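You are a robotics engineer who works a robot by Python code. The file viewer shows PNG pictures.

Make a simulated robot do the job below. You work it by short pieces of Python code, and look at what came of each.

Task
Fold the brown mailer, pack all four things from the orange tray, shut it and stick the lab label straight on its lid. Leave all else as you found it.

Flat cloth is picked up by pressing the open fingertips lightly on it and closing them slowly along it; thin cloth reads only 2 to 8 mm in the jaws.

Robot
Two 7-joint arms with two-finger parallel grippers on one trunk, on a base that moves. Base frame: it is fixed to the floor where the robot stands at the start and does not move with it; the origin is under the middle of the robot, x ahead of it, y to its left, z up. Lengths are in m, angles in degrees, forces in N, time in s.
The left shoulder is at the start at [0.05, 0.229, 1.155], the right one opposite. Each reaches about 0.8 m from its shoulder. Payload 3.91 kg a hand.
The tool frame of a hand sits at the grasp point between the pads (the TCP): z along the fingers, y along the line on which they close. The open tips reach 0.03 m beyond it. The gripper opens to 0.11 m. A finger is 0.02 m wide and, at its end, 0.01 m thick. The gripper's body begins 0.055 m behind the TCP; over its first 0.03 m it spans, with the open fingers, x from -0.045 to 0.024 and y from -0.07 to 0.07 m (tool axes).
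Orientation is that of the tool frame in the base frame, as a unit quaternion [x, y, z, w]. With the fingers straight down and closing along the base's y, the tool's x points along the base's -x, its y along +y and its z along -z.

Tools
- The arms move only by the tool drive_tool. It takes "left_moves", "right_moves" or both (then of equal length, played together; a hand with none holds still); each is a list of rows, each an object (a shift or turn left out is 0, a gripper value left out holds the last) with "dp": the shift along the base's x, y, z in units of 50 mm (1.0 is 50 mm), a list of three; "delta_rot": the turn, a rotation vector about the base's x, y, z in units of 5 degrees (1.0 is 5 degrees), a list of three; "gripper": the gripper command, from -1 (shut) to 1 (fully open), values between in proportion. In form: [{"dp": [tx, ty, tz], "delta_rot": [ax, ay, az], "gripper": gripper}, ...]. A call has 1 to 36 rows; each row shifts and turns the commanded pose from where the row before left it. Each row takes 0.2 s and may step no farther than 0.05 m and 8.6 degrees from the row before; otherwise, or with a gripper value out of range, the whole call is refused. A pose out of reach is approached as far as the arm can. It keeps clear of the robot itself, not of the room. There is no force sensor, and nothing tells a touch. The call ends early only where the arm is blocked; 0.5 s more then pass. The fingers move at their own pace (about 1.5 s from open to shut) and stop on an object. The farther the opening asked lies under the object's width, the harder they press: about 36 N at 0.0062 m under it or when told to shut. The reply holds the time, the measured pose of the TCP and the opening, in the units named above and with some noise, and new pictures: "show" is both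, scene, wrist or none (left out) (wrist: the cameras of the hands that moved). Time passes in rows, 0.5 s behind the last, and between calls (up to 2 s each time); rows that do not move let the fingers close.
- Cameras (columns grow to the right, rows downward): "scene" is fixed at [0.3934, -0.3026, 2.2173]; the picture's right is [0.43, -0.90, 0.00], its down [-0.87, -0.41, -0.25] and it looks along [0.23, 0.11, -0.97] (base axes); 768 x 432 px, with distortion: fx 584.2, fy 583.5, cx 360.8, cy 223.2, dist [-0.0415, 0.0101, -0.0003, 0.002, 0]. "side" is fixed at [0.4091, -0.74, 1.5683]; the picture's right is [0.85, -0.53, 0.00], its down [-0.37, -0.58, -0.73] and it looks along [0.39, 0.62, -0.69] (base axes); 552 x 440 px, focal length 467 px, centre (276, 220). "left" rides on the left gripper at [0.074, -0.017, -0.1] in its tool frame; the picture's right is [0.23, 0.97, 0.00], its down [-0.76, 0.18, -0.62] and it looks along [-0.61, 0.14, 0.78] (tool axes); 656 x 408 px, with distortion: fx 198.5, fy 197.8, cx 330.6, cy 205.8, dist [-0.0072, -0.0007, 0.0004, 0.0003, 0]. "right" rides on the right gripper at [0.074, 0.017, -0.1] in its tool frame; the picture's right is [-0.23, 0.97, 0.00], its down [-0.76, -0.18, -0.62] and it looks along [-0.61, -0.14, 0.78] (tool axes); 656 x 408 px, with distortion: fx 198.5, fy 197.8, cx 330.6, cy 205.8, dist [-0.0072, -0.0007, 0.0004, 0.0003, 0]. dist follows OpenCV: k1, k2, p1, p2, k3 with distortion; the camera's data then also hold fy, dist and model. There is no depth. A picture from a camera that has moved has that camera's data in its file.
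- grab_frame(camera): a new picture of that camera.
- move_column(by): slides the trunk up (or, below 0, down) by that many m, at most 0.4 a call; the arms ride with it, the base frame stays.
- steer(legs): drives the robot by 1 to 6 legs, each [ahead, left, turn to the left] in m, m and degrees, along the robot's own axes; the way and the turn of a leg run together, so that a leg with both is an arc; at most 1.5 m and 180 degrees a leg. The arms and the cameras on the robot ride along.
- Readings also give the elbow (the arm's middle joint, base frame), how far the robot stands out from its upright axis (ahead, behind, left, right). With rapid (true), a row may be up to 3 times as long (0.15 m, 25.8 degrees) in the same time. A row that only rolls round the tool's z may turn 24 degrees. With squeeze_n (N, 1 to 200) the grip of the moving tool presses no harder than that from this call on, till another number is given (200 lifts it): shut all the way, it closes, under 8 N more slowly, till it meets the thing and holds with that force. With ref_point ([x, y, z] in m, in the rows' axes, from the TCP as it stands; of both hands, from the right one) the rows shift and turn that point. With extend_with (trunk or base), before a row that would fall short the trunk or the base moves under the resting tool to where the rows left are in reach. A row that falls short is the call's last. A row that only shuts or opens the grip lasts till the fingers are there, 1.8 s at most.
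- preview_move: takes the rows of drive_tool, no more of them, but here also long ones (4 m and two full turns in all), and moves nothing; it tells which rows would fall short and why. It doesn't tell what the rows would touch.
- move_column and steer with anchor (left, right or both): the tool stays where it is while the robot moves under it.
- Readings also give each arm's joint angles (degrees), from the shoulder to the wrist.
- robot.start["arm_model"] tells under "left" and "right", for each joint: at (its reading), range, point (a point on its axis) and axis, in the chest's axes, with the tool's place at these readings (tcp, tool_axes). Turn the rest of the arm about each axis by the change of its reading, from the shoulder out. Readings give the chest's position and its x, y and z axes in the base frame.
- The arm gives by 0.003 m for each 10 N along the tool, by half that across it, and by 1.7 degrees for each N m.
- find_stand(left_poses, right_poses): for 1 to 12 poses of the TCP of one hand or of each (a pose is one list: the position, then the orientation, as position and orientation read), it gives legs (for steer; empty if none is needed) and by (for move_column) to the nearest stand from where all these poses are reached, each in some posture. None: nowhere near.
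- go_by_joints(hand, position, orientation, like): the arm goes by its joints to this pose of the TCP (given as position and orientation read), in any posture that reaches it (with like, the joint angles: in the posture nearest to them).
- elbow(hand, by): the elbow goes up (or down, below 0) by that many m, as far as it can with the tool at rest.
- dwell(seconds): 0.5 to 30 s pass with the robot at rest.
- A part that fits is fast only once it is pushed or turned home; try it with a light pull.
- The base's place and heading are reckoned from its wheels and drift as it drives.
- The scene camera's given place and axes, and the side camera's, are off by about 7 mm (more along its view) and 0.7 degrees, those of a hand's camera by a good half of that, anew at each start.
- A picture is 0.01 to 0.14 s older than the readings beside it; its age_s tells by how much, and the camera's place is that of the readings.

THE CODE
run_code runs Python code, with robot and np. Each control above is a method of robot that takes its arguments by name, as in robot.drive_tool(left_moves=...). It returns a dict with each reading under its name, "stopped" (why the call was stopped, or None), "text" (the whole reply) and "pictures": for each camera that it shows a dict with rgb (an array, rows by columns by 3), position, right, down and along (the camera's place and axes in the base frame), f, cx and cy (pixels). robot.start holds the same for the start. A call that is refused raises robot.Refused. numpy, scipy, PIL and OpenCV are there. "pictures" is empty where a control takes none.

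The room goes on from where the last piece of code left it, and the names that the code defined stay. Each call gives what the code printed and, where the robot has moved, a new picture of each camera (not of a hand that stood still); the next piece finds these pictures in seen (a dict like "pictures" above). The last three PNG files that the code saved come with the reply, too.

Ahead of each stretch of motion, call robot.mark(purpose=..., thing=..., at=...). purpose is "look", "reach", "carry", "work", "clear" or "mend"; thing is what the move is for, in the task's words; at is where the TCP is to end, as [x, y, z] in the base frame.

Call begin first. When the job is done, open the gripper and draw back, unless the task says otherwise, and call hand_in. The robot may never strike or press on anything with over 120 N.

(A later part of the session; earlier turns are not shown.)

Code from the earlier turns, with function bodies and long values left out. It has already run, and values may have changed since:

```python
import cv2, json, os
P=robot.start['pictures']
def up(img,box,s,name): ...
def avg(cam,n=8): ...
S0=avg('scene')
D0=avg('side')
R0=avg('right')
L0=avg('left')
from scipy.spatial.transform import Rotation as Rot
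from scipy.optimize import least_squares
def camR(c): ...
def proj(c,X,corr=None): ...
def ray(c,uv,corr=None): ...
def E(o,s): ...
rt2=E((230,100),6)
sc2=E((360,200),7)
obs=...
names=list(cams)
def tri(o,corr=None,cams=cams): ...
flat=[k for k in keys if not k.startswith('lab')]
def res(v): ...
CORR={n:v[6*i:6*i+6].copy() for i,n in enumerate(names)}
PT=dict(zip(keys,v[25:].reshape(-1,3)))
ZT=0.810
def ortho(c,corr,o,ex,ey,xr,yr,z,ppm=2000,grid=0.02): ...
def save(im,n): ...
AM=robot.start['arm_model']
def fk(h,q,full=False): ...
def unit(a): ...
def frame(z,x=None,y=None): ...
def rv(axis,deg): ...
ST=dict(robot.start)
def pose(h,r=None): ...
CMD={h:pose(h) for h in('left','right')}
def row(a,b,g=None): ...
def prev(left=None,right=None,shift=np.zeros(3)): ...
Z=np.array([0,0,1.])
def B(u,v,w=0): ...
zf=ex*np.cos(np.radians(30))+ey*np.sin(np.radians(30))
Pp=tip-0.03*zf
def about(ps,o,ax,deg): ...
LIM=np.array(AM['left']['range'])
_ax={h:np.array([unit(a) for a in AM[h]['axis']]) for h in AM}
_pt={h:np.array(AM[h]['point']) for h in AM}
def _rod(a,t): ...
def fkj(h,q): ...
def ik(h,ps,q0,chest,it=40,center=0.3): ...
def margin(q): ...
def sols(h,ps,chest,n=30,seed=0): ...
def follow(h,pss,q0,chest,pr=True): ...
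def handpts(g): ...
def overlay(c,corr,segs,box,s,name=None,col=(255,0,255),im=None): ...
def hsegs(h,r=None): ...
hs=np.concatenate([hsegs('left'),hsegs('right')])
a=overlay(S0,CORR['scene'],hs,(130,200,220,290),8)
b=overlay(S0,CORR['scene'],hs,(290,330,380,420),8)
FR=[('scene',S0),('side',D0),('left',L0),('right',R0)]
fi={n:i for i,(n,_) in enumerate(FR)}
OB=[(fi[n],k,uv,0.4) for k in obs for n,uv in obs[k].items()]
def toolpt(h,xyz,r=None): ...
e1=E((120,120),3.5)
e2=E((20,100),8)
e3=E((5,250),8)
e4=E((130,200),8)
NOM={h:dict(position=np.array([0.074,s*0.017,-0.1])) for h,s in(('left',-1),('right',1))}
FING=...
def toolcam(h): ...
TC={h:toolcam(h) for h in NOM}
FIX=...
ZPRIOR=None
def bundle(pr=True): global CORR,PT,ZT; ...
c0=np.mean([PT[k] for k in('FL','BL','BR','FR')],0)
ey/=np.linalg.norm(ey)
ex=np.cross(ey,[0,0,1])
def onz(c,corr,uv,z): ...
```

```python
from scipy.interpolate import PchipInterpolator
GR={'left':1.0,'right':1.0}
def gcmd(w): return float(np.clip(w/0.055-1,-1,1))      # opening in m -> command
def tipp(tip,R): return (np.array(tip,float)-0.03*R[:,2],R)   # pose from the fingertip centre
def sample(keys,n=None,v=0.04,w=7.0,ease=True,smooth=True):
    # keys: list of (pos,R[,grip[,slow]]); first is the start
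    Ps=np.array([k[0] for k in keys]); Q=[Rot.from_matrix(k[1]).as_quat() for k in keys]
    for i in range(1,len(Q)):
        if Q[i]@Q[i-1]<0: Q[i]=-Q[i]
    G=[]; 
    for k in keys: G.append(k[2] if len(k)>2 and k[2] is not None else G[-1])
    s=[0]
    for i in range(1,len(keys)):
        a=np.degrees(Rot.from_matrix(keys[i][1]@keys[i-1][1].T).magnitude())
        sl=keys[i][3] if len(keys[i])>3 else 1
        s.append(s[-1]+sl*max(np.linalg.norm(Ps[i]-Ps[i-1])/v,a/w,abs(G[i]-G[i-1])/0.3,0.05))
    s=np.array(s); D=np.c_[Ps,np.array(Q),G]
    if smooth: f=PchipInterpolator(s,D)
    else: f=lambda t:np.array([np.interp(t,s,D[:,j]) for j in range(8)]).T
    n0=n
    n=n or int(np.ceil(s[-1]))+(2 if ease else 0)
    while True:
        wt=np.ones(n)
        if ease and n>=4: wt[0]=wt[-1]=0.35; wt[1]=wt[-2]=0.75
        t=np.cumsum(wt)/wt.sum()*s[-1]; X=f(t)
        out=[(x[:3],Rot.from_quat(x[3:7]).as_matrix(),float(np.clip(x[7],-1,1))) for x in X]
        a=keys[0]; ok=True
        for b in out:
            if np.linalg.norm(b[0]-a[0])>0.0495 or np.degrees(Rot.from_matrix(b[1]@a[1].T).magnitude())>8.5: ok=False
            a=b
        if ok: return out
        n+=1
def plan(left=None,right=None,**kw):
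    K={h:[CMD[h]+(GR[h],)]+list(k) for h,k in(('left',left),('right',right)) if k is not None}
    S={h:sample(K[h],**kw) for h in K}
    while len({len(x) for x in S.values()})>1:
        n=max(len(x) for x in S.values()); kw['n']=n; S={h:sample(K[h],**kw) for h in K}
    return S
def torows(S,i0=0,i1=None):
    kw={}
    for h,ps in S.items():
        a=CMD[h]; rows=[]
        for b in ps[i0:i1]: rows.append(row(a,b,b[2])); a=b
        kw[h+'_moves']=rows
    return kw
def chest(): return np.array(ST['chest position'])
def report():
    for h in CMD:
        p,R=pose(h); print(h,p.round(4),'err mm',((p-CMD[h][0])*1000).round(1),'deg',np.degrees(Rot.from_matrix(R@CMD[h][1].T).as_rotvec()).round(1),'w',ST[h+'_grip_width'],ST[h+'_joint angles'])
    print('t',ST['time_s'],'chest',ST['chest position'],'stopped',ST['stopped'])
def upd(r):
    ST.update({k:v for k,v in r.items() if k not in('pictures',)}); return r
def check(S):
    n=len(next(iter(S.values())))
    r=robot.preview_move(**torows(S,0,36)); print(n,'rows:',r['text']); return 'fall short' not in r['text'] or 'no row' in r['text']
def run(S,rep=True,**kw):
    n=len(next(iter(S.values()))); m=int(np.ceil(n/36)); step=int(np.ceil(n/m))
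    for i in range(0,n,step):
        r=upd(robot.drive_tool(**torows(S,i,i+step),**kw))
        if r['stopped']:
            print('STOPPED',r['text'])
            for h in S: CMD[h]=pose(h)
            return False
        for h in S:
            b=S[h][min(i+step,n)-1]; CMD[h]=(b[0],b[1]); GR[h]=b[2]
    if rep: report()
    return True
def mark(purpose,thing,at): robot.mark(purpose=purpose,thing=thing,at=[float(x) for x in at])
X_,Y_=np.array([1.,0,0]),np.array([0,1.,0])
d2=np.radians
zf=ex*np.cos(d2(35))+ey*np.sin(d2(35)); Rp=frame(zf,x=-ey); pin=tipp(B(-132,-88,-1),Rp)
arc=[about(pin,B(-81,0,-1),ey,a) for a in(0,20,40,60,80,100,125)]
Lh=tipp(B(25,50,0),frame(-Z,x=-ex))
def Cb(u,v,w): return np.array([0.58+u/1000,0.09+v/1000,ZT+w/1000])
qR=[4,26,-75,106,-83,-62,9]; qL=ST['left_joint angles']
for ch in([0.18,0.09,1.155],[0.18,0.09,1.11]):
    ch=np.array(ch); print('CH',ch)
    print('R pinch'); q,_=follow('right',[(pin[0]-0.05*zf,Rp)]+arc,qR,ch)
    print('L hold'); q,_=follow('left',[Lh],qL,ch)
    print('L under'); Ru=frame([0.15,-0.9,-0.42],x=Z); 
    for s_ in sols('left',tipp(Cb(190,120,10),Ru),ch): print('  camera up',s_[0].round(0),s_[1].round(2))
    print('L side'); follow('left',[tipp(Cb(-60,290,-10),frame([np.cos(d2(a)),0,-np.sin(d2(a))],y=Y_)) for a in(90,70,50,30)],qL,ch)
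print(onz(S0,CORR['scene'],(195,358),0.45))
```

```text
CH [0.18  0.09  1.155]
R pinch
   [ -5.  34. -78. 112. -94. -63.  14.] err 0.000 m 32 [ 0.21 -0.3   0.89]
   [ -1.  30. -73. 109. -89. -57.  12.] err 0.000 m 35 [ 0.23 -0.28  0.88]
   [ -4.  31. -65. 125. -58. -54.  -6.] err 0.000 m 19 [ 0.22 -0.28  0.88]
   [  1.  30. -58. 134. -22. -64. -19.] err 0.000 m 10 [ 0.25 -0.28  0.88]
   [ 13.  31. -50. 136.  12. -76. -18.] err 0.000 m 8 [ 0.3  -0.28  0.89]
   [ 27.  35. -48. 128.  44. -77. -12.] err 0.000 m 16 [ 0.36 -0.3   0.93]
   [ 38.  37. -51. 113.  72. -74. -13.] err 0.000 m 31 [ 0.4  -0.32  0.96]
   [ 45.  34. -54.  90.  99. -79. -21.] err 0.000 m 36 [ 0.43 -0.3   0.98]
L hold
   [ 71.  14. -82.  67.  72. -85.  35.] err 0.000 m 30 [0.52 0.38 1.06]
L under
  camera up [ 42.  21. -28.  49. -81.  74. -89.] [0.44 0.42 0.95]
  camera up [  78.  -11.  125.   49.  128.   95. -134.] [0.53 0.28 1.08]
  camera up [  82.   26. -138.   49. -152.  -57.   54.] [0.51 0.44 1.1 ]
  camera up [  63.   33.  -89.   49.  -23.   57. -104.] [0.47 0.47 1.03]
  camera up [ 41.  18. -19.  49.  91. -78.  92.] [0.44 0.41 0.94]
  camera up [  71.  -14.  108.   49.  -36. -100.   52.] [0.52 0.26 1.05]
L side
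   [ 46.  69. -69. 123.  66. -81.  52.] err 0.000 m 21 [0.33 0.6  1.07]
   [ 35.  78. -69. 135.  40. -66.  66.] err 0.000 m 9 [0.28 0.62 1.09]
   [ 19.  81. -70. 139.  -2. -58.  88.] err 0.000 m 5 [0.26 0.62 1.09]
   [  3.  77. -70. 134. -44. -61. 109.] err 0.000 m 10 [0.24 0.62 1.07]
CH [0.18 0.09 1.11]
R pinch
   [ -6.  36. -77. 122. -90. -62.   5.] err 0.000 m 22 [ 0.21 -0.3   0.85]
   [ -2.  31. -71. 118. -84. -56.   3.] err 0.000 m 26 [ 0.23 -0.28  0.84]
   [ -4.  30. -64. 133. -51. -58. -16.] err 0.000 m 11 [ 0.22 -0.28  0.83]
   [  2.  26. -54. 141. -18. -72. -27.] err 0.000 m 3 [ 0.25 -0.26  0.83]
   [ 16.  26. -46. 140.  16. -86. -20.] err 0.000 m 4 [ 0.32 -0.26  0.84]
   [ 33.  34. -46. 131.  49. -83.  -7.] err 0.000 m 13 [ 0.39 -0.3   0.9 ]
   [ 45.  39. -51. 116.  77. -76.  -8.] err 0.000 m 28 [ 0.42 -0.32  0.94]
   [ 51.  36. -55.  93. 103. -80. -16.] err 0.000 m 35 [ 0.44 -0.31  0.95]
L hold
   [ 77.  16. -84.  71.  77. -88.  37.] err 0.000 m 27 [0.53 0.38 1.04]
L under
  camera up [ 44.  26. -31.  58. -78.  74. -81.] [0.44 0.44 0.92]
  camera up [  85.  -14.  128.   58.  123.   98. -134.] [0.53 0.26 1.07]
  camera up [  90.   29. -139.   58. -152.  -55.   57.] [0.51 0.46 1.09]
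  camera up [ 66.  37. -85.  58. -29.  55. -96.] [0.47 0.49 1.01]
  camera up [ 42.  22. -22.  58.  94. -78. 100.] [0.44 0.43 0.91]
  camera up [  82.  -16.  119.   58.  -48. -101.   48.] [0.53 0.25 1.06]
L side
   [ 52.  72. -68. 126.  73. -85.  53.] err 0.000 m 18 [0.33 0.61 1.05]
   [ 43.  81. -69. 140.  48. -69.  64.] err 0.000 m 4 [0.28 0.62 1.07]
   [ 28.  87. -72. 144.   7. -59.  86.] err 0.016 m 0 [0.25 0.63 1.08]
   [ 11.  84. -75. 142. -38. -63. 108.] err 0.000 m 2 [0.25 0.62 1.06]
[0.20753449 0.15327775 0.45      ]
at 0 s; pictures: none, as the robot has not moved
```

```python
def pq(ps): return [float(x) for x in list(ps[0])+list(Rot.from_matrix(ps[1]).as_quat())]
for yaw in(35,45):
  zf=ex*np.cos(d2(yaw))+ey*np.sin(d2(yaw)); Rp=frame(zf,x=-ey); pin=tipp(B(-132,-88,-1),Rp)
  for sh in([0.13,0.09,0],[0.17,0.09,0],[0.17,0.13,0]):
    for back in(0,0.05):
        t=prev(right=[(pin[0]-back*zf,Rp)],shift=np.array(sh))['text']; print(yaw,sh,back,t[t.find('degrees'):][:110])
```

```text
35 [0.13, 0.09, 0] 0 degrees; another posture of the arm reaches the last pose; with extend_with the robot looks for a place from w
35 [0.13, 0.09, 0] 0.05 degrees; no clear posture reaches the last pose from here; it does with the base 0.0 m ahead and 0.1 to the le
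35 [0.17, 0.09, 0] 0 degrees; the last pose is in reach with the trunk moved by -0.15 m; with extend_with the robot looks for a pla
35 [0.17, 0.09, 0] 0.05 degrees; no clear posture reaches the last pose from here; it does with the base 0.0 m ahead and 0.1 to the le
35 [0.17, 0.13, 0] 0 degrees; the last pose is in reach with the trunk moved by -0.15 m; with extend_with the robot looks for a pla
35 [0.17, 0.13, 0] 0.05 degrees; no clear posture reaches the last pose from here; it does with the base 0.0 m ahead and 0.1 to the le
45 [0.13, 0.09, 0] 0 degrees; another posture of the arm reaches the last pose; with extend_with the robot looks for a place from w
45 [0.13, 0.09, 0] 0.05 degrees; another posture of the arm reaches the last pose; with extend_with the robot looks for a place from w
45 [0.17, 0.09, 0] 0 degrees; the last pose is in reach with the trunk moved by -0.05 m; with extend_with the robot looks for a pla
45 [0.17, 0.09, 0] 0.05 degrees; no clear posture reaches the last pose from here; it does with the base 0.0 m ahead and 0.1 to the le
45 [0.17, 0.13, 0] 0 degrees; another posture of the arm reaches the last pose; with extend_with the robot looks for a place from w
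45 [0.17, 0.13, 0] 0.05 degrees; no clear posture reaches the last pose from here; it does with the base 0.071 m ahead and 0.071 to th
at 0 s; pictures: scene, side
```

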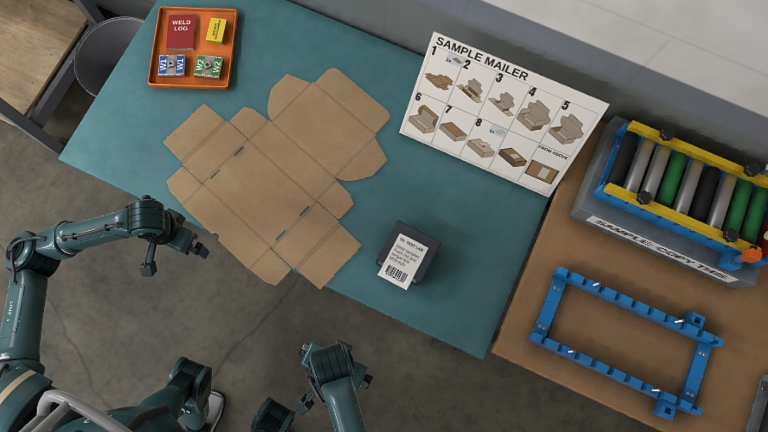

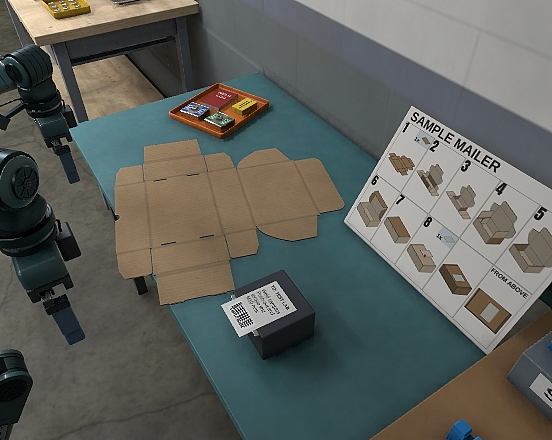

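```python
yaw=35
zf=ex*np.cos(d2(yaw))+ey*np.sin(d2(yaw)); Rp=frame(zf,x=-ey); pin=tipp(B(-126,-80,-1.5),Rp)
A=lambda a:about(pin,B(-81,0,-1.5),ey,a)
sh=np.array([0.15,0.10,0]); ch=sh+[0,0,1.155]
pre=(A(35)[0]-0.04*A(35)[1][:,2]+Z*0.03,A(35)[1])
for nm,ps in(('pre',pre),('35',A(35)),('55',A(55)),('75',A(75))):
    t=prev(right=[ps],shift=sh)['text']; print(nm,t[t.find('degrees'):][:110] if 'degrees' in t else t)
q,_=follow('right',[pre]+[A(a) for a in(35,50,65,80,100,125)],[10,35,-60,130,-20,-60,-10],ch)
qpre,e,_=ik('right',pre,[10,35,-60,130,-20,-60,-10],ch); print(qpre,pre[0]-sh)
```

```text
pre degrees; another posture of the arm reaches the last pose; with extend_with the robot looks for a place from w
35 degrees; another posture of the arm reaches the last pose; with extend_with the robot looks for a place from w
55 degrees; another posture of the arm reaches the last pose; with extend_with the robot looks for a place from w
75 degrees; another posture of the arm reaches the last pose; with extend_with the robot looks for a place from w
   [  6.  35. -61. 141. -24. -69. -18.] err 0.000 m 3 [ 0.24 -0.29  0.89]
   [  6.  31. -59. 128. -24. -59. -16.] err 0.000 m 16 [ 0.24 -0.28  0.88]
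   [ 13.  32. -54. 131.   1. -68. -18.] err 0.000 m 13 [ 0.27 -0.28  0.89]
   [ 23.  33. -51. 128.  25. -73. -15.] err 0.000 m 16 [ 0.32 -0.29  0.91]
   [ 33.  36. -51. 121.  48. -72. -13.] err 0.000 m 23 [ 0.35 -0.3   0.94]
   [ 43.  36. -53. 106.  75. -72. -17.] err 0.000 m 38 [ 0.38 -0.3   0.97]
   [ 49.  31. -56.  81. 101. -80. -26.] err 0.000 m 35 [ 0.41 -0.27  0.98]
[  3.11718435  33.21253864 -58.1029442  140.79612655 -23.46655749 -67.66687091 -20.50865985] [ 0.33321507 -0.05338632  0.89222421]
at 0 s; pictures: scene, side
```

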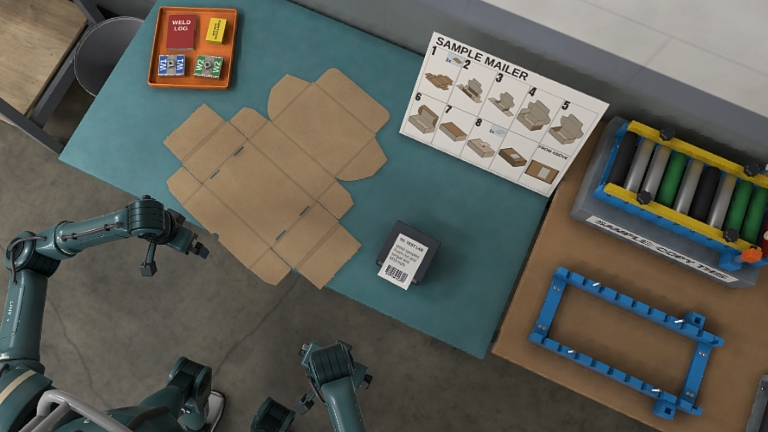

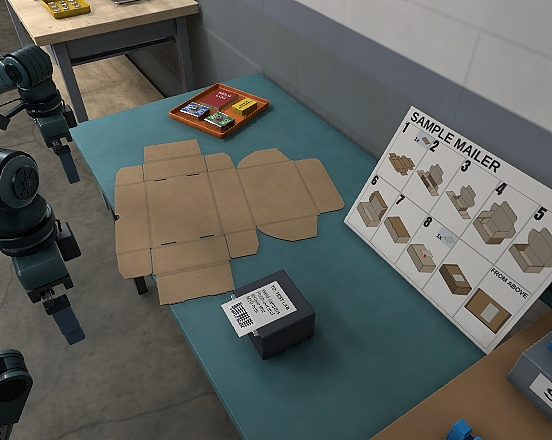

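```python
sh=np.array([0.14,0.10,0]); ch=sh+[0,0,1.155]
pre=(A(35)[0]-0.04*A(35)[1][:,2]+Z*0.02,A(35)[1])
qpre,e,_=ik('right',pre,[10,38,-62,130,-20,-60,-10],ch); print(qpre,e)
mark('reach','front wall of the brown mailer',pre[0]-sh)
pp=pq((pre[0]-sh,pre[1]))
r=upd(robot.go_by_joints(hand='right',position=pp[:3],orientation=pp[3:],like=[float(x) for x in qpre])); print(r['text'])
if not r['stopped']:
    mark('reach','brown mailer',pre[0])
    r=upd(robot.steer(legs=[[0.142,0.103,0]])); print(r['text'])
CMD={h:pose(h) for h in CMD}
```

```text
[  5.08060924  34.0584877  -58.75484757 138.21963103 -22.79410996 -65.85876095 -18.35126607] 5.1729176043416e-16
Traceback (most recent call last):
  File "code13", line 7, in <module>
    r=upd(robot.go_by_joints(hand='right',position=pp[:3],orientation=pp[3:],like=[float(x) for x in qpre])); print(r['text'])
          ~~~~~~~~~~~~~~~~~~^^^^^^^^^^^^^^^^^^^^^^^^^^^^^^^^^^^^^^^^^^^^^^^^^^^^^^^^^^^^^^^^^^^^^^^^^^^^^^^
Refused: it found no way there; nothing moved
at 0 s; pictures: scene, side
```

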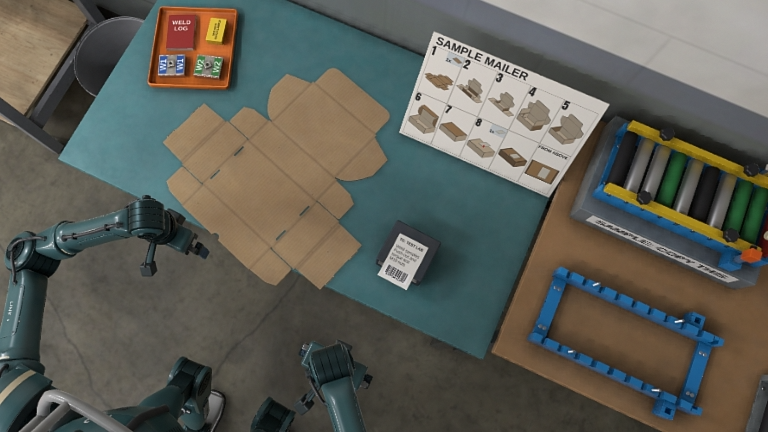

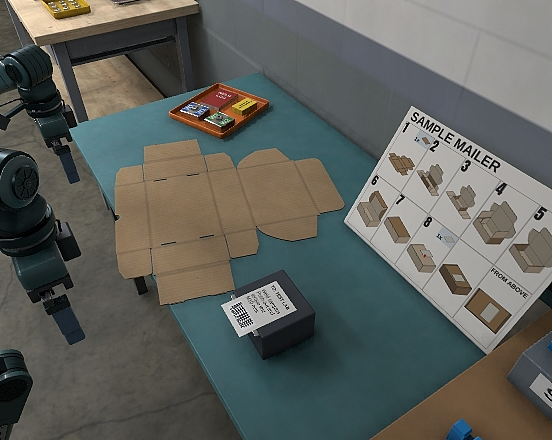

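```python
q0=np.array(ST['right_joint angles']); ch0=chest()
def dev(h,qa,qb):
    T=np.array([fkj(h,qa+(qb-qa)*t)[0] for t in np.linspace(0,1,21)])+ch0
    d=unit(T[-1]-T[0]); s=np.clip((T-T[0])@d,0,np.linalg.norm(T[-1]-T[0])); D=np.linalg.norm(T-T[0]-np.outer(s,d),axis=1)
    return D.max().round(3),(min(T[0,2],T[-1,2])-T[:,2].min()).round(3),T
d=dev('right',q0,qpre); print(d[0],d[1]); print(d[2][::2].round(2))
for off in([0,0,0],[0.05,-0.05,0.03],[0.1,-0.1,0.05],[0.1,-0.15,0.1],[0.15,-0.1,0.15],[0.05,-0.2,0.05]):
  for a in(20,35,55):
    ps=(pre[0]-sh+np.array(off),A(a)[1])
    for seed in([10,38,-62,130,-20,-60,-10],[0,80,-70,120,-20,-60,40],[-20,100,-50,120,-50,-40,40]):
        q,e,el=ik('right',ps,seed,ch0,center=0); d=dev('right',q0,q); 
        if e<1e-3: print(off,a,q.round(0),d[0],d[1])
```

```text
0.086 0.0
[[ 0.37 -0.26  1.08]
 [ 0.38 -0.26  1.05]
 [ 0.39 -0.25  1.03]
 [ 0.4  -0.25  1.02]
 [ 0.41 -0.24  1.  ]
 [ 0.42 -0.23  0.99]
 [ 0.43 -0.22  0.96]
 [ 0.42 -0.19  0.94]
 [ 0.41 -0.16  0.91]
 [ 0.38 -0.11  0.89]
 [ 0.34 -0.05  0.88]]
[0, 0, 0] 20 [  5.  36. -66. 134. -45. -61. -11.] 0.098 0.001
[0, 0, 0] 20 [ 15.  39. -76. 134. -45. -67.  -5.] 0.102 0.0
[0, 0, 0] 20 [ -6.  31. -55. 134. -44. -53. -21.] 0.092 0.002
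[0, 0, 0] 35 [ 10.  36. -63. 138. -23. -68. -14.] 0.088 0.0
[0, 0, 0] 35 [ 18.  39. -71. 138. -23. -70.  -7.] 0.09 0.0
[0, 0, 0] 35 [ -3.  29. -51. 138. -22. -62. -27.] 0.084 0.0
[0, 0, 0] 55 [ 17.  36. -57. 140.   6. -75. -12.] 0.1 0.0
[0, 0, 0] 55 [ 24.  40. -64. 140.   7. -74.  -5.] 0.098 0.0
[0, 0, 0] 55 [  5.  28. -45. 140.   6. -76. -26.] 0.104 0.0
[0.05, -0.05, 0.03] 20 [ 12.  46. -58. 136. -30. -56. -11.] 0.067 0.0
[0.05, -0.05, 0.03] 20 [ 21.  49. -68. 136. -31. -60.  -4.] 0.071 0.0
[0.05, -0.05, 0.03] 20 [  0.  39. -45. 136. -26. -51. -24.] 0.06 0.0
[0.05, -0.05, 0.03] 35 [ 18.  47. -55. 139.  -6. -62. -14.] 0.074 0.0
[0.05, -0.05, 0.03] 35 [ 25.  50. -63. 139.  -7. -63.  -7.] 0.074 0.0
[0.05, -0.05, 0.03] 35 [  5.  38. -41. 139.  -3. -61. -29.] 0.075 0.0
[0.05, -0.05, 0.03] 55 [ 25.  47. -50. 138.  24. -69. -14.] 0.101 0.0
[0.05, -0.05, 0.03] 55 [ 32.  50. -57. 138.  24. -66.  -8.] 0.098 0.0
[0.05, -0.05, 0.03] 55 [ 13.  37. -36. 138.  24. -74. -27.] 0.109 0.0
[0.1, -0.1, 0.05] 20 [ 18.  55. -51. 133. -17. -48. -10.] 0.061 0.0
[0.1, -0.1, 0.05] 20 [ 26.  58. -61. 133. -19. -50.  -3.] 0.063 0.0
[0.1, -0.1, 0.05] 20 [  7.  48. -38. 133. -11. -45. -24.] 0.06 0.0
[0.1, -0.1, 0.05] 35 [ 25.  56. -49. 134.   9. -53. -15.] 0.082 0.0
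[0.1, -0.1, 0.05] 35 [ 31.  59. -57. 134.   7. -52.  -9.] 0.08 0.0
[0.1, -0.1, 0.05] 35 [ 12.  47. -34. 134.  13. -55. -30.] 0.09 0.0
[0.1, -0.1, 0.05] 55 [ 33.  56. -47. 131.  40. -59. -20.] 0.123 0.0
[0.1, -0.1, 0.05] 55 [ 38.  58. -53. 131.  40. -57. -16.] 0.119 0.0
[0.1, -0.1, 0.05] 55 [-66. 127.  40. 131.  20. -34.  36.] 0.111 0.0
[0.1, -0.15, 0.1] 20 [ 19.  69. -44. 138.  -6. -43.  -7.] 0.05 0.0
[0.1, -0.15, 0.1] 20 [ 27.  71. -52. 138.  -8. -44.  -2.] 0.048 0.0
[0.1, -0.15, 0.1] 20 [  8.  63. -30. 138.   0. -43. -19.] 0.057 0.0
[0.1, -0.15, 0.1] 35 [ 27.  70. -43. 138.  23. -47. -15.] 0.084 0.0
[0.1, -0.15, 0.1] 35 [ 30.  71. -46. 138.  23. -47. -14.] 0.082 0.0
[0.1, -0.15, 0.1] 35 [-58. 114.  33. 138.  -0. -40.  32.] 0.107 0.0
[0.1, -0.15, 0.1] 55 [ 37.  68. -41. 132.  56. -56. -24.] 0.135 0.0
[0.1, -0.15, 0.1] 55 [ 37.  68. -41. 132.  56. -56. -24.] 0.135 0.0
[0.1, -0.15, 0.1] 55 [-39. 127.  18. 132.  25. -20.  37.] 0.099 0.0
[0.15, -0.1, 0.15] 20 [ 36.  52. -46. 133.  10. -56. -24.] 0.105 0.0
[0.15, -0.1, 0.15] 20 [ 40.  54. -50. 133.  10. -56. -20.] 0.103 0.0
[0.15, -0.1, 0.15] 20 [ 27.  44. -34. 133.  13. -58. -35.] 0.113 0.0
[0.15, -0.1, 0.15] 35 [ 42.  51. -43. 131.  32. -64. -26.] 0.146 0.0
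[0.15, -0.1, 0.15] 35 [ 45.  53. -46. 131.  32. -63. -23.] 0.143 0.0
[0.15, -0.1, 0.15] 35 [-55. 129.  43. 131.  16. -41.  33.] 0.105 0.0
[0.15, -0.1, 0.15] 55 [ 49.  48. -40. 123.  55. -74. -26.] 0.199 0.0
[0.15, -0.1, 0.15] 55 [ 51.  50. -43. 123.  56. -72. -25.] 0.197 0.0
[0.15, -0.1, 0.15] 55 [-39. 142.  27. 123.  45. -16.  32.] 0.102 0.0
[0.05, -0.2, 0.05] 20 [ -3.  84. -40. 138. -40. -37.  27.] 0.023 0.0
[0.05, -0.2, 0.05] 20 [ 13.  85. -57. 138. -42. -38.  30.] 0.025 0.0
[0.05, -0.2, 0.05] 20 [-12.  83. -31. 138. -39. -36.  25.] 0.028 0.0
[0.05, -0.2, 0.05] 35 [  6.  88. -41. 140.  -8. -31.  14.] 0.032 0.0
[0.05, -0.2, 0.05] 35 [ 16.  88. -50. 140.  -8. -31.  15.] 0.028 0.0
[0.05, -0.2, 0.05] 35 [-22.  84. -11. 140.  -2. -30.   5.] 0.063 0.0
[0.05, -0.2, 0.05] 55 [ 19.  88. -41. 136.  49. -32. -19.] 0.067 0.0
[0.05, -0.2, 0.05] 55 [ 13.  87. -35. 136.  49. -32. -20.] 0.068 0.0
[0.05, -0.2, 0.05] 55 [-32. 116.  -2. 136.   1. -18.  43.] 0.073 0.0
at 0 s; pictures: none, as the robot has not moved
```

```python
def jpath(h,qa,qb,n): return [(lambda T:(T[0]+ch0,T[1]))(fkj(h,qa+(qb-qa)*t)) for t in np.linspace(0,1,n+1)[1:]]
ps=jpath('right',q0,qpre,18)
arcs=[(A(a)[0]-sh,A(a)[1]) for a in(35,50,65,80,100,125)]
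print(prev(right=ps+arcs)['text'])
for off in([0.05,-0.05,0.03],[0.1,-0.1,0.05],[0.1,-0.05,0.0]):
    t=(pre[0]-sh+np.array(off),A(35)[1]); q,e,el=ik('right',t,[10,38,-62,130,-20,-60,-10],ch0,center=0)
    print(off,q.round(0),prev(right=jpath('right',q0,q,18)+[(pre[0]-sh,pre[1])]+arcs)['text'])
```

```text
every row is in reach
[0.05, -0.05, 0.03] [ 18.  47. -55. 139.  -6. -62. -14.] every row is in reach
[0.1, -0.1, 0.05] [ 25.  56. -49. 134.   9. -53. -15.] every row is in reach
[0.1, -0.05, 0.0] [ 22.  44. -55. 127.  -3. -54. -14.] every row is in reach
at 0 s; pictures: scene, side
```

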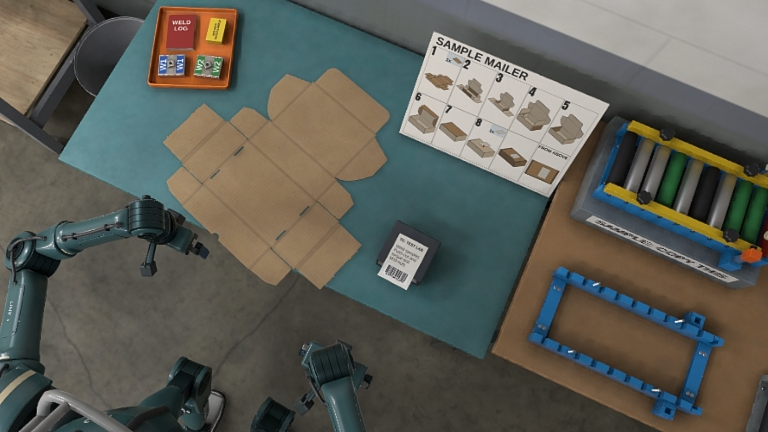

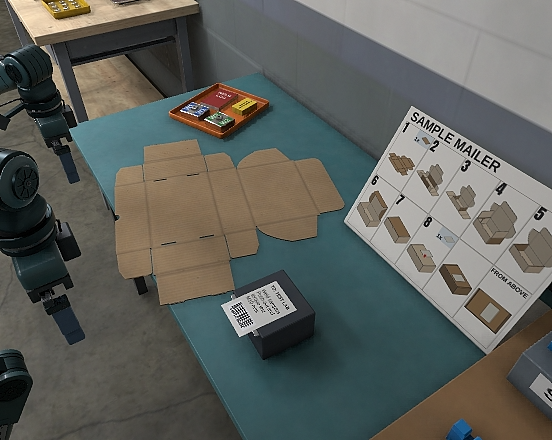

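```python
S=plan(right=jpath('right',q0,qpre,12),w=7.5); 
if check(S) or True:
    pass
n=len(S['right']); t=prev(right=[p[:2] for p in S['right']]+arcs)['text']; print(n,t)
if t.startswith('every row'):
    mark('reach','front wall of the brown mailer',pre[0]-sh)
    if run(S):
        mark('reach','brown mailer',pre[0])
        r=upd(robot.steer(legs=[[0.142,0.103,0]])); print(r['text'])
        CMD={h:pose(h) for h in CMD}
```

```text
39 rows: every row is in reach
Traceback (most recent call last):
  File "code16", line 5, in <module>
    n=len(S['right']); t=prev(right=[p[:2] for p in S['right']]+arcs)['text']; print(n,t)
                         ~~~~^^^^^^^^^^^^^^^^^^^^^^^^^^^^^^^^^^^^^^^^
  File "code6", line 38, in prev
    r=robot.preview_move(**kw); return r
Refused: the rows must be a list of 1 to 36 entries
at 0 s; pictures: scene, side
```

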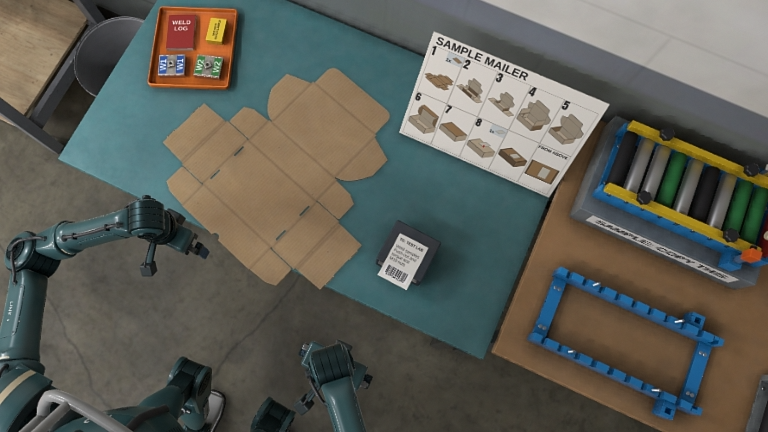

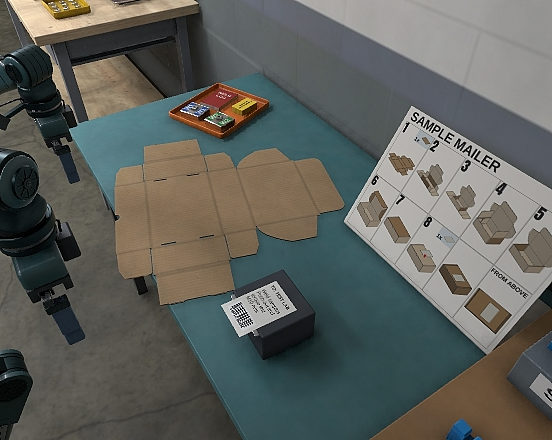

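```python
def check(S,extra=None):
    n=len(next(iter(S.values()))); k=int(np.ceil(n/(36-(len(next(iter(extra.values()))) if extra else 0))))
    idx=sorted(set(list(range(n-1,-1,-k))))
    T={h:[S[h][i][:2] for i in idx]+(list(extra[h]) if extra and h in extra else []) for h in S}
    t=prev(**T)['text']; print(n,'rows (every %d):'%k,t); return t.startswith('every row')
S=plan(right=jpath('right',q0,qpre,12),w=8.3)
if check(S,dict(right=arcs)):
    mark('reach','front wall of the brown mailer',pre[0]-sh)
    if run(S):
        mark('reach','brown mailer',pre[0])
        r=upd(robot.steer(legs=[[0.142,0.103,0]])); print(r['text'])
        CMD={h:pose(h) for h in CMD}
```

```text
35 rows (every 2): right hand would fall short: row 18 (row 18: the arm would meet the robot's body; short by 0.005 m and 1.0 degrees; another posture of the arm reaches the last pose; with extend_with the robot looks for a place from which the rows are in reach)
at 0 s; pictures: scene, side
```

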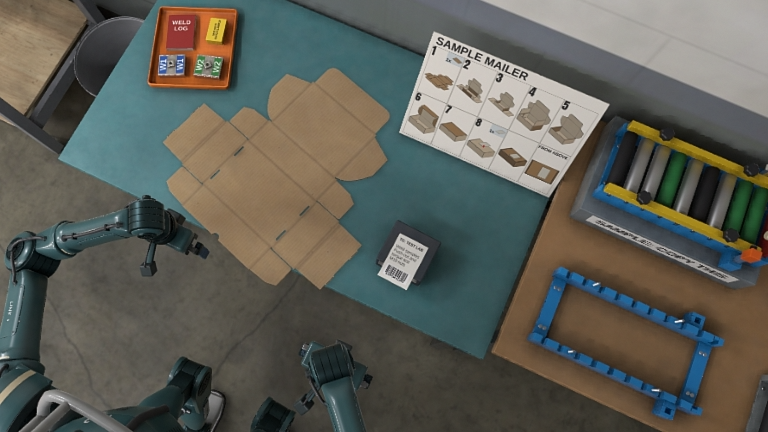

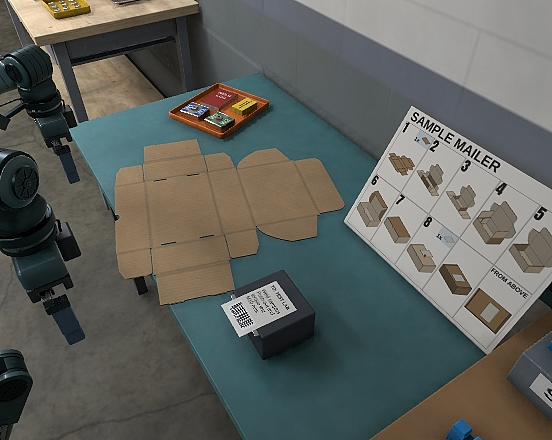

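```python
sh=np.array([0.135,0.10,0]); ch=sh+[0,0,1.155]
pre=(A(35)[0]-0.02*A(35)[1][:,2]+np.array([0,-0.025,0.035]),A(35)[1])
qpre,e,_=ik('right',pre,[12,40,-62,130,-20,-60,-10],ch,center=0); print(qpre,e)
arcs=[(A(a)[0]-sh,A(a)[1]) for a in(35,50,65,80,100,125)]
S=plan(right=jpath('right',q0,qpre,12),w=8.2)
if check(S,dict(right=arcs)):
    mark('reach','front wall of the brown mailer',pre[0]-sh)
    if run(S):
        mark('reach','brown mailer',pre[0])
        r=upd(robot.steer(legs=[[0.137,0.103,0]])); print(r['text'])
        CMD={h:pose(h) for h in CMD}
```

```text
[ 13.64200929  40.35406848 -61.24894236 137.95994546 -17.19811601 -65.39356498 -12.40325598] 2.86139754580328e-16
36 rows (every 2): every row is in reach
left [0.4659 0.1624 1.0093] err mm [ 0.  -0.1  0. ] deg [0. 0. 0.] w 0.11 [71.5, 34.1, -57.1, 100.0, 77.7, -113.9, 58.9]
right [ 0.3652 -0.0713  0.8887] err mm [ 1.3 -0.1  0.3] deg [-0.2  0.   0. ] w 0.1099 [-3.1, 29.9, -44.2, 138.2, -14.5, -60.8, -31.7]
t 7.9 chest [-0.0006, 0.0003, 1.1557] stopped None
time_s: 9.7
left_position: [0.601, 0.2605, 1.0076]
left_orientation: [0.001, 1.0, 0.001, -0.001]
left_grip_width: 0.11
left_joint angles: [71.5, 34.1, -57.1, 100.0, 77.7, -113.9, 58.9]
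left_elbow: [0.4415, 0.4878, 1.0821]
right_position: [0.4987, 0.0268, 0.8884]
right_orientation: [0.611, -0.602, 0.2, -0.474]
right_grip_width: 0.1099
right_joint angles: [-3.3, 30.1, -44.1, 138.3, -14.5, -60.5, -31.7]
right_elbow: [0.1822, -0.2727, 0.8787]
trunk travel left (down, up): [-0.375, 0.128]
robot x, y, heading: [0.1358, 0.1012, -0.4]
stands out: [0.512, 0.295, 0.461, 0.443]
chest position: [0.136, 0.1006, 1.1543]
chest axes: [[1.0, -0.0044, -0.0003], [0.0044, 1.0, -0.0001], [0.0003, 0.0001, 1.0]]
at 10 s; pictures: scene, right, left, side
```

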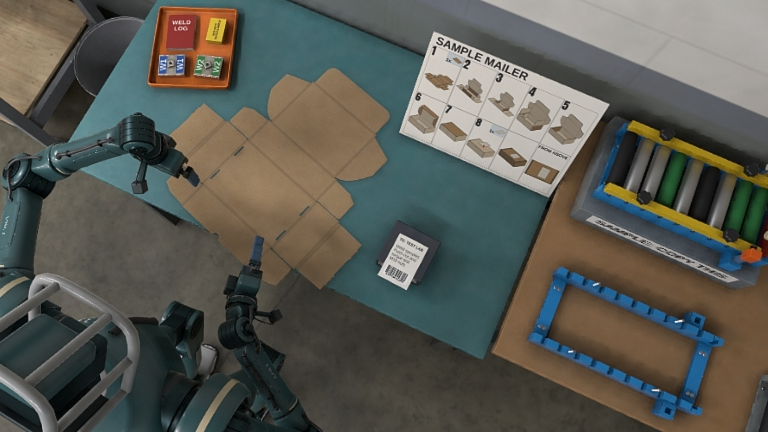

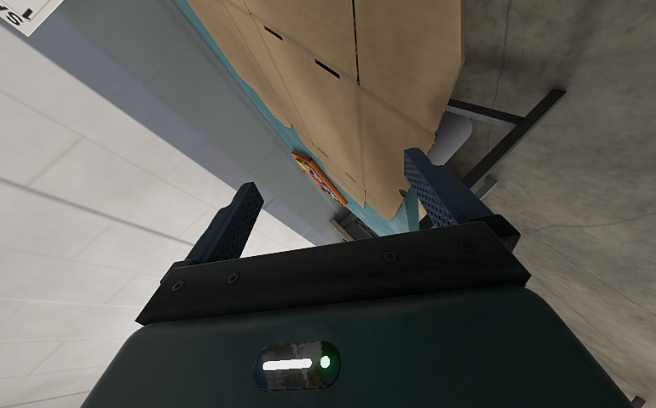

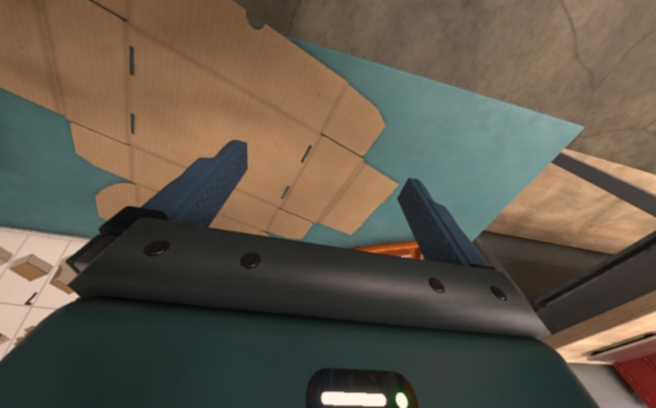

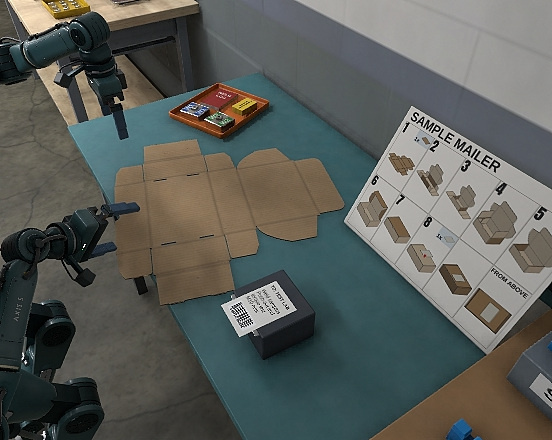

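```python
def T4(R=np.eye(3),t=(0,0,0)): M=np.eye(4); M[:3,:3]=R; M[:3,3]=t; return M
def hinge(o,ax,deg): R=rv(ax,deg); o=np.array(o,float); return T4(R,o-R@o)
def panels(a={}):
    g=lambda k:a.get(k,0); out={}
    def add(n,M,pts): p=np.c_[np.array(pts,float),np.zeros(len(pts)),np.ones(len(pts))]; out[n]=(p@M.T)[:,:3]
    I=np.eye(4); add('base',I,[(-81,-124),(81,-124),(81,124),(-81,124)])
    F=hinge((-81,0,0),(0,1,0),g('F')); Bk=hinge((81,0,0),(0,-1,0),g('B')); Ld=Bk@hinge((158,0,0),(0,-1,0),g('lid'))
    add('F',F,[(-81,-121),(-158,-121),(-158,121),(-81,121)]); add('B',Bk,[(81,-121),(158,-121),(158,121),(81,121)])
    add('lid',Ld,[(158,-112),(315,-112),(315,112),(158,112)])
    add('tuck',Ld@hinge((315,0,0),(0,-1,0),g('tuck')),[(315,-109),(368,-109),(381,-103),(387,-90),(387,90),(381,103),(368,109),(315,109)])
    for s,n in((1,'L'),(-1,'R')):
        m=lambda pts:[(u,s*v) for u,v in pts]; ax=(s,0,0)
        ear=[(85,121),(85,198),(140,198),(152,175),(156,121)]
        add('eF'+n,F@hinge((0,s*121,0),ax,g('eF'+n)),m([(-u,v) for u,v in ear])); add('eB'+n,Bk@hinge((0,s*121,0),ax,g('eB'+n)),m(ear))
        add('f'+n,Ld@hinge((0,s*112,0),ax,g('f'+n)),m([(160,112),(163,126),(175,145),(198,165),(227,181),(285,181),(308,112)]))
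        W=hinge((0,s*124,0),ax,g('s'+n)); W2=W@hinge((0,s*201,0),ax,g('t'+n)); W3=W2@hinge((0,s*209,0),ax,g('i'+n))
        add('s'+n,W,m([(-81,124),(-81,201),(81,201),(81,124)])); add('t'+n,W2,m([(-78,201),(-78,209),(78,209),(78,201)])); add('i'+n,W3,m([(-78,209),(-75,284),(75,284),(78,209)]))
        for k in(-1,1): add('slot%s%d'%(n,k),I,m([(k*26,115.5),(k*59,115.5),(k*59,120.5),(k*26,120.5)]))
    return out
BOX=dict(c=np.array([c0[0],c0[1],ZT]),yaw=np.degrees(np.arctan2(ex[1],ex[0])))
def BR(): return rv(Z,BOX['yaw'])
def Bx(u,v=None,w=None):
    p=np.array(u if v is None else (u,v,w),float); return BOX['c']+p@BR().T/1000
def bsegs(a={},only=None):
    s=[]
    for n,p in panels(a).items():
        if only and n not in only: continue
        w=Bx(p); s+=[(w[i],w[(i+1)%len(w)]) for i in range(len(w))]
    return s
def shot(cam,n=3):
    fs=[robot.grab_frame(camera=cam)['pictures'][cam] for i in range(n)]; d=dict(fs[-1])
    d['rgb']=np.mean([p['rgb'].astype(float) for p in fs],0).round().astype(np.uint8)
    for k in('position','right','down','along'): d[k]=np.mean([p[k] for p in fs],0)
    return d
L1=shot('left'); R1=shot('right'); S1=shot('scene'); D1=shot('side'); ST1=dict(ST)
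Lh=tipp(B(25,45,22),frame(-Z,x=-ex))
S=plan(left=[(Lh[0]+Z*0.05+(CMD['left'][0]-Lh[0])*0.15,Lh[1],gcmd(0.09)),Lh+(gcmd(0.09),)])
if check(S):
    mark('reach','base panel of the brown mailer',Lh[0]); run(S)
L2=shot('left'); R2=shot('right'); D2=shot('side'); S2=shot('scene'); ST2=dict(ST)
overlay(L1,CORR['left'],bsegs(),(0,0,460,260),3,'a.png'); overlay(L2,CORR['left'],bsegs(),(0,0,656,260),2.2,'b.png'); overlay(R2,CORR['right'],bsegs()+list(hsegs('left')),(170,0,490,250),4,'c.png')
```

```text
8 rows (every 1): every row is in reach
left [0.7151 0.1467 0.8569] err mm [ 0.8  0.5 -0.1] deg [ 0.1  0.3 -0.2] w 0.0897 [73.7, 5.8, -79.4, 50.1, 72.1, -86.4, 25.7]
right [0.499  0.0271 0.8884] err mm [0.3 0.3 0. ] deg [ 0.1 -0.  -0.1] w 0.1099 [-3.3, 30.1, -44.1, 138.2, -14.6, -60.4, -31.6]
t 11.7 chest [0.136, 0.1006, 1.1559] stopped None
at 12 s; pictures: scene, left, side, a.png, b.png, c.png
```

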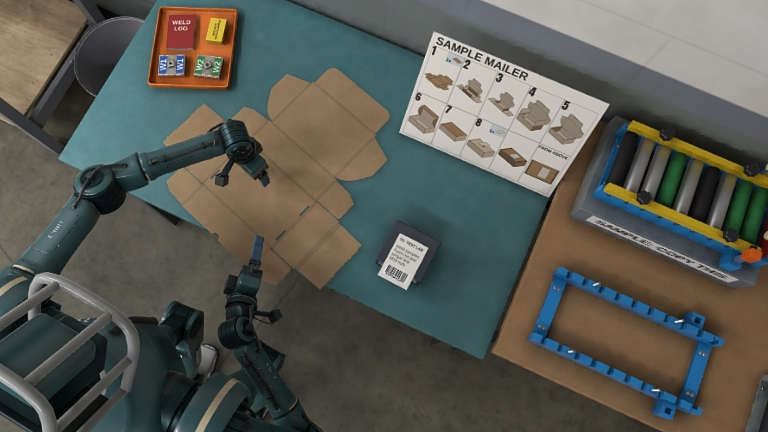

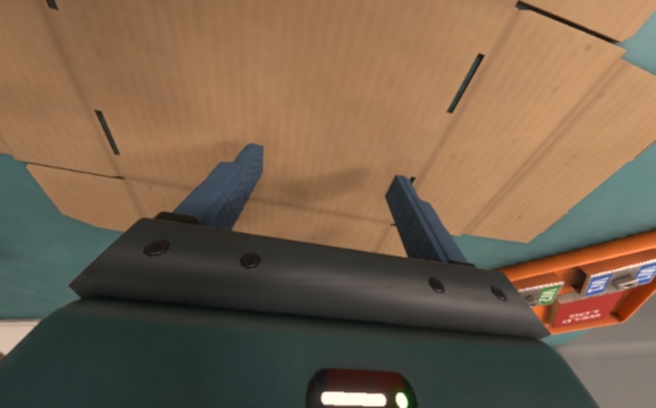

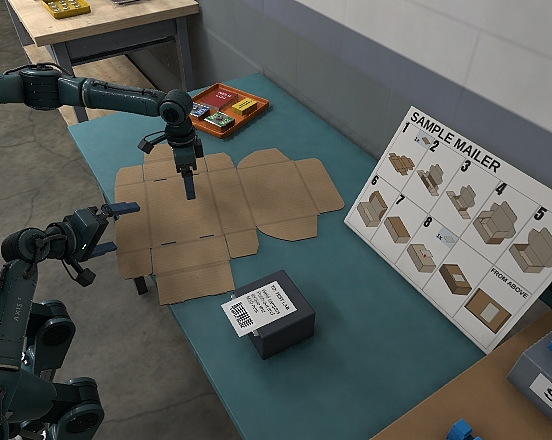

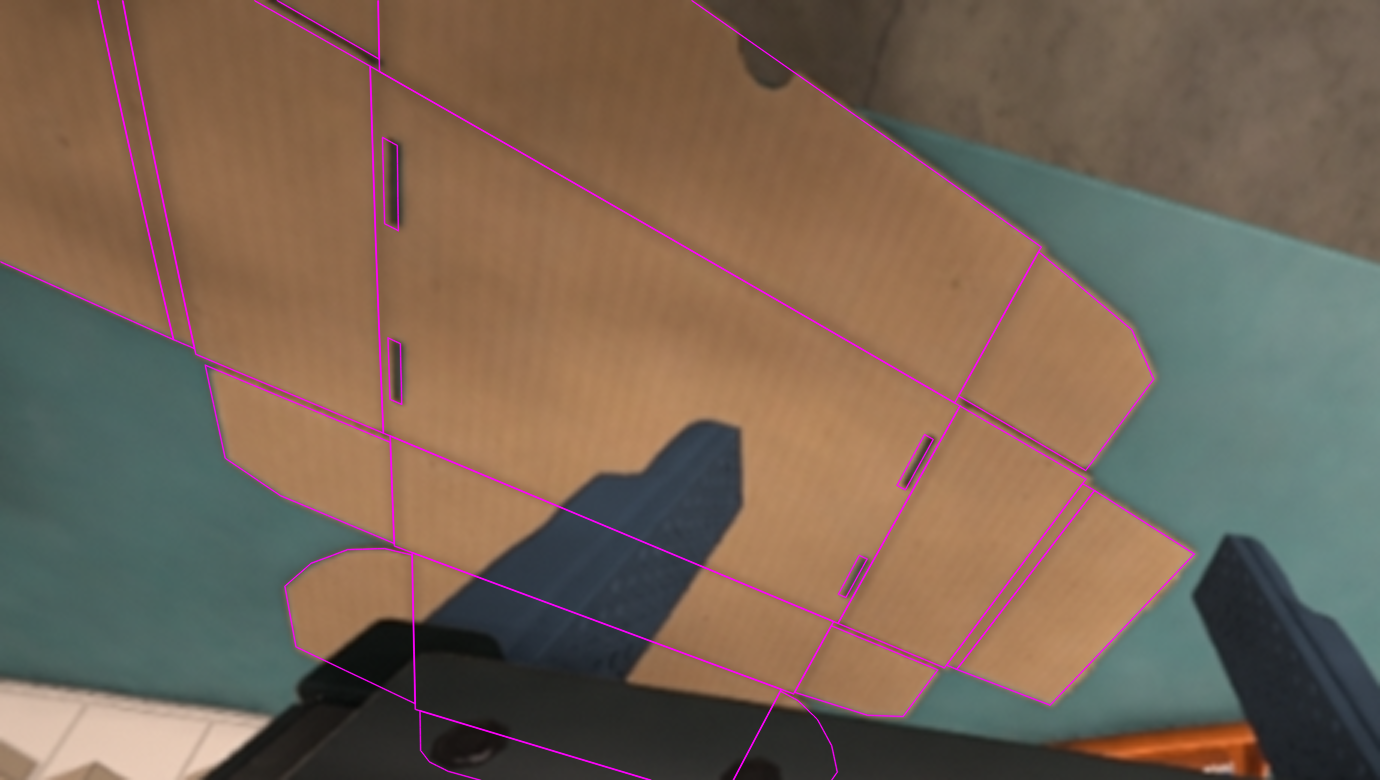

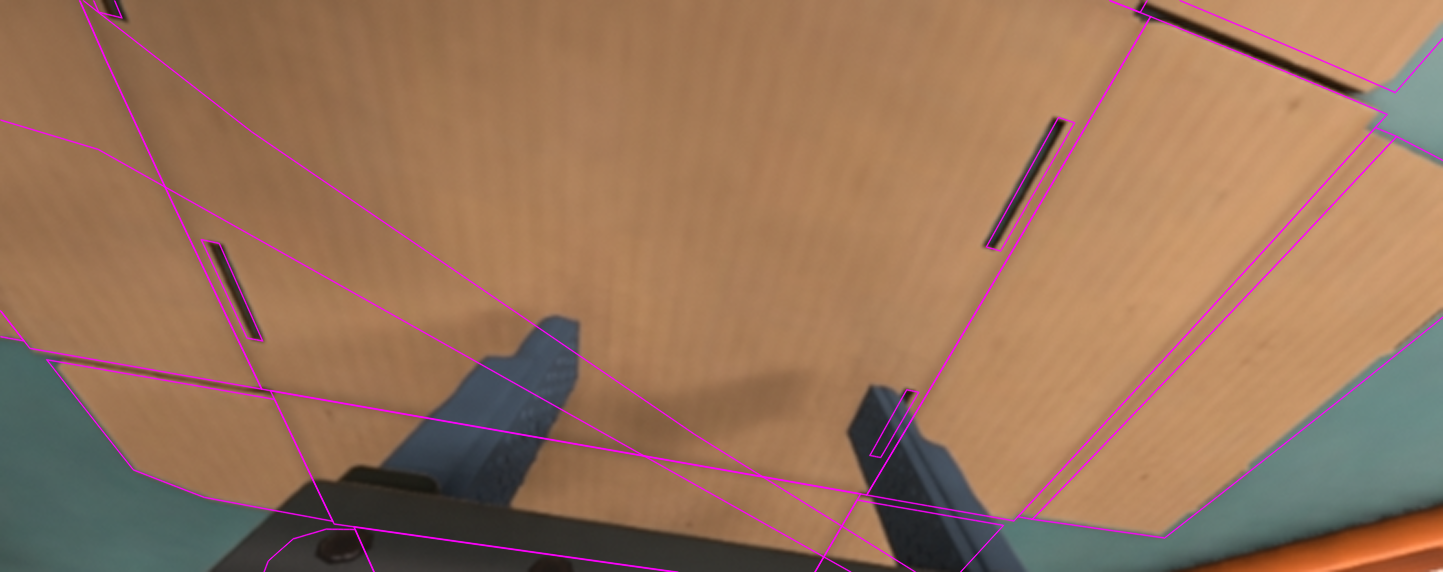

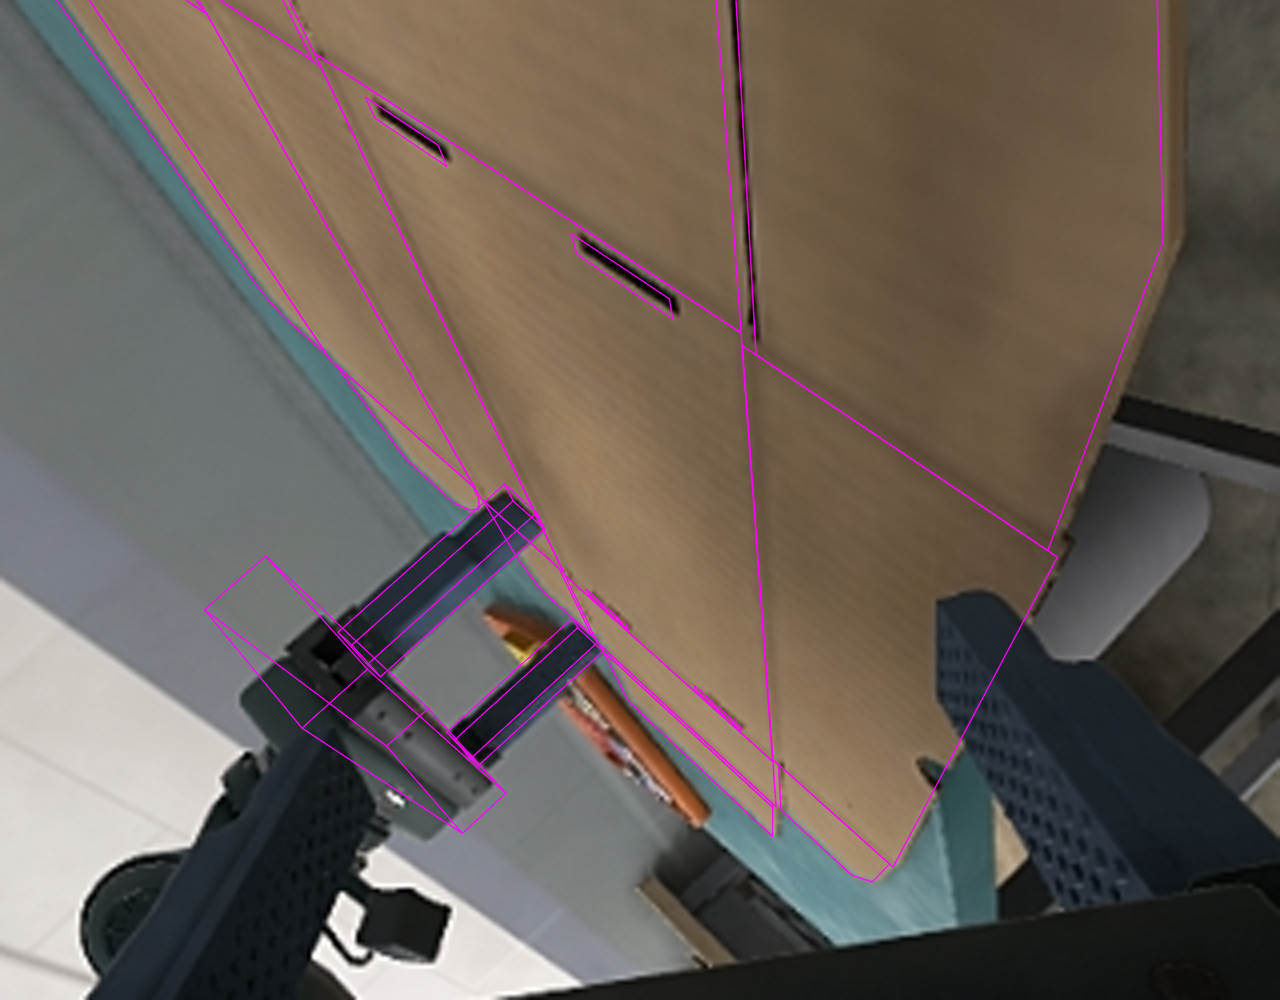

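```python
Lh=tipp(B(25,45,-4),frame(-Z,x=-ex))
a35=A(35); d=a35[1][:,2]
S=plan(left=[Lh],right=[(a35[0]-0.022*d+np.array([0,-0.005,0.0]),a35[1]),a35],v=0.012)
if check(S):
    mark('reach','front wall of the brown mailer',a35[0]); run(S)
R3=shot('right'); D3=shot('side')
overlay(R3,CORR['right'],bsegs(),(170,0,530,270),3.5,'a.png'); overlay(D3,CORR['side'],list(hsegs('left'))+list(hsegs('right')),(60,130,240,320),6,'b.png')
```

```text
8 rows (every 1): every row is in reach
left [0.7149 0.1476 0.8332] err mm [0.6 1.4 2.2] deg [ 0.   0.  -0.2] w 0.0896 [71.7, 4.8, -79.9, 47.6, 70.9, -83.9, 24.6]
right [0.5133 0.0599 0.8434] err mm [-2.5 -0.4 -0. ] deg [ 0.  -0.1 -0. ] w 0.1099 [-2.7, 23.7, -47.2, 126.6, -20.3, -53.8, -29.9]
t 13.6 chest [0.1358, 0.1006, 1.156] stopped None
at 14 s; pictures: scene, right, left, side, a.png, b.png
```

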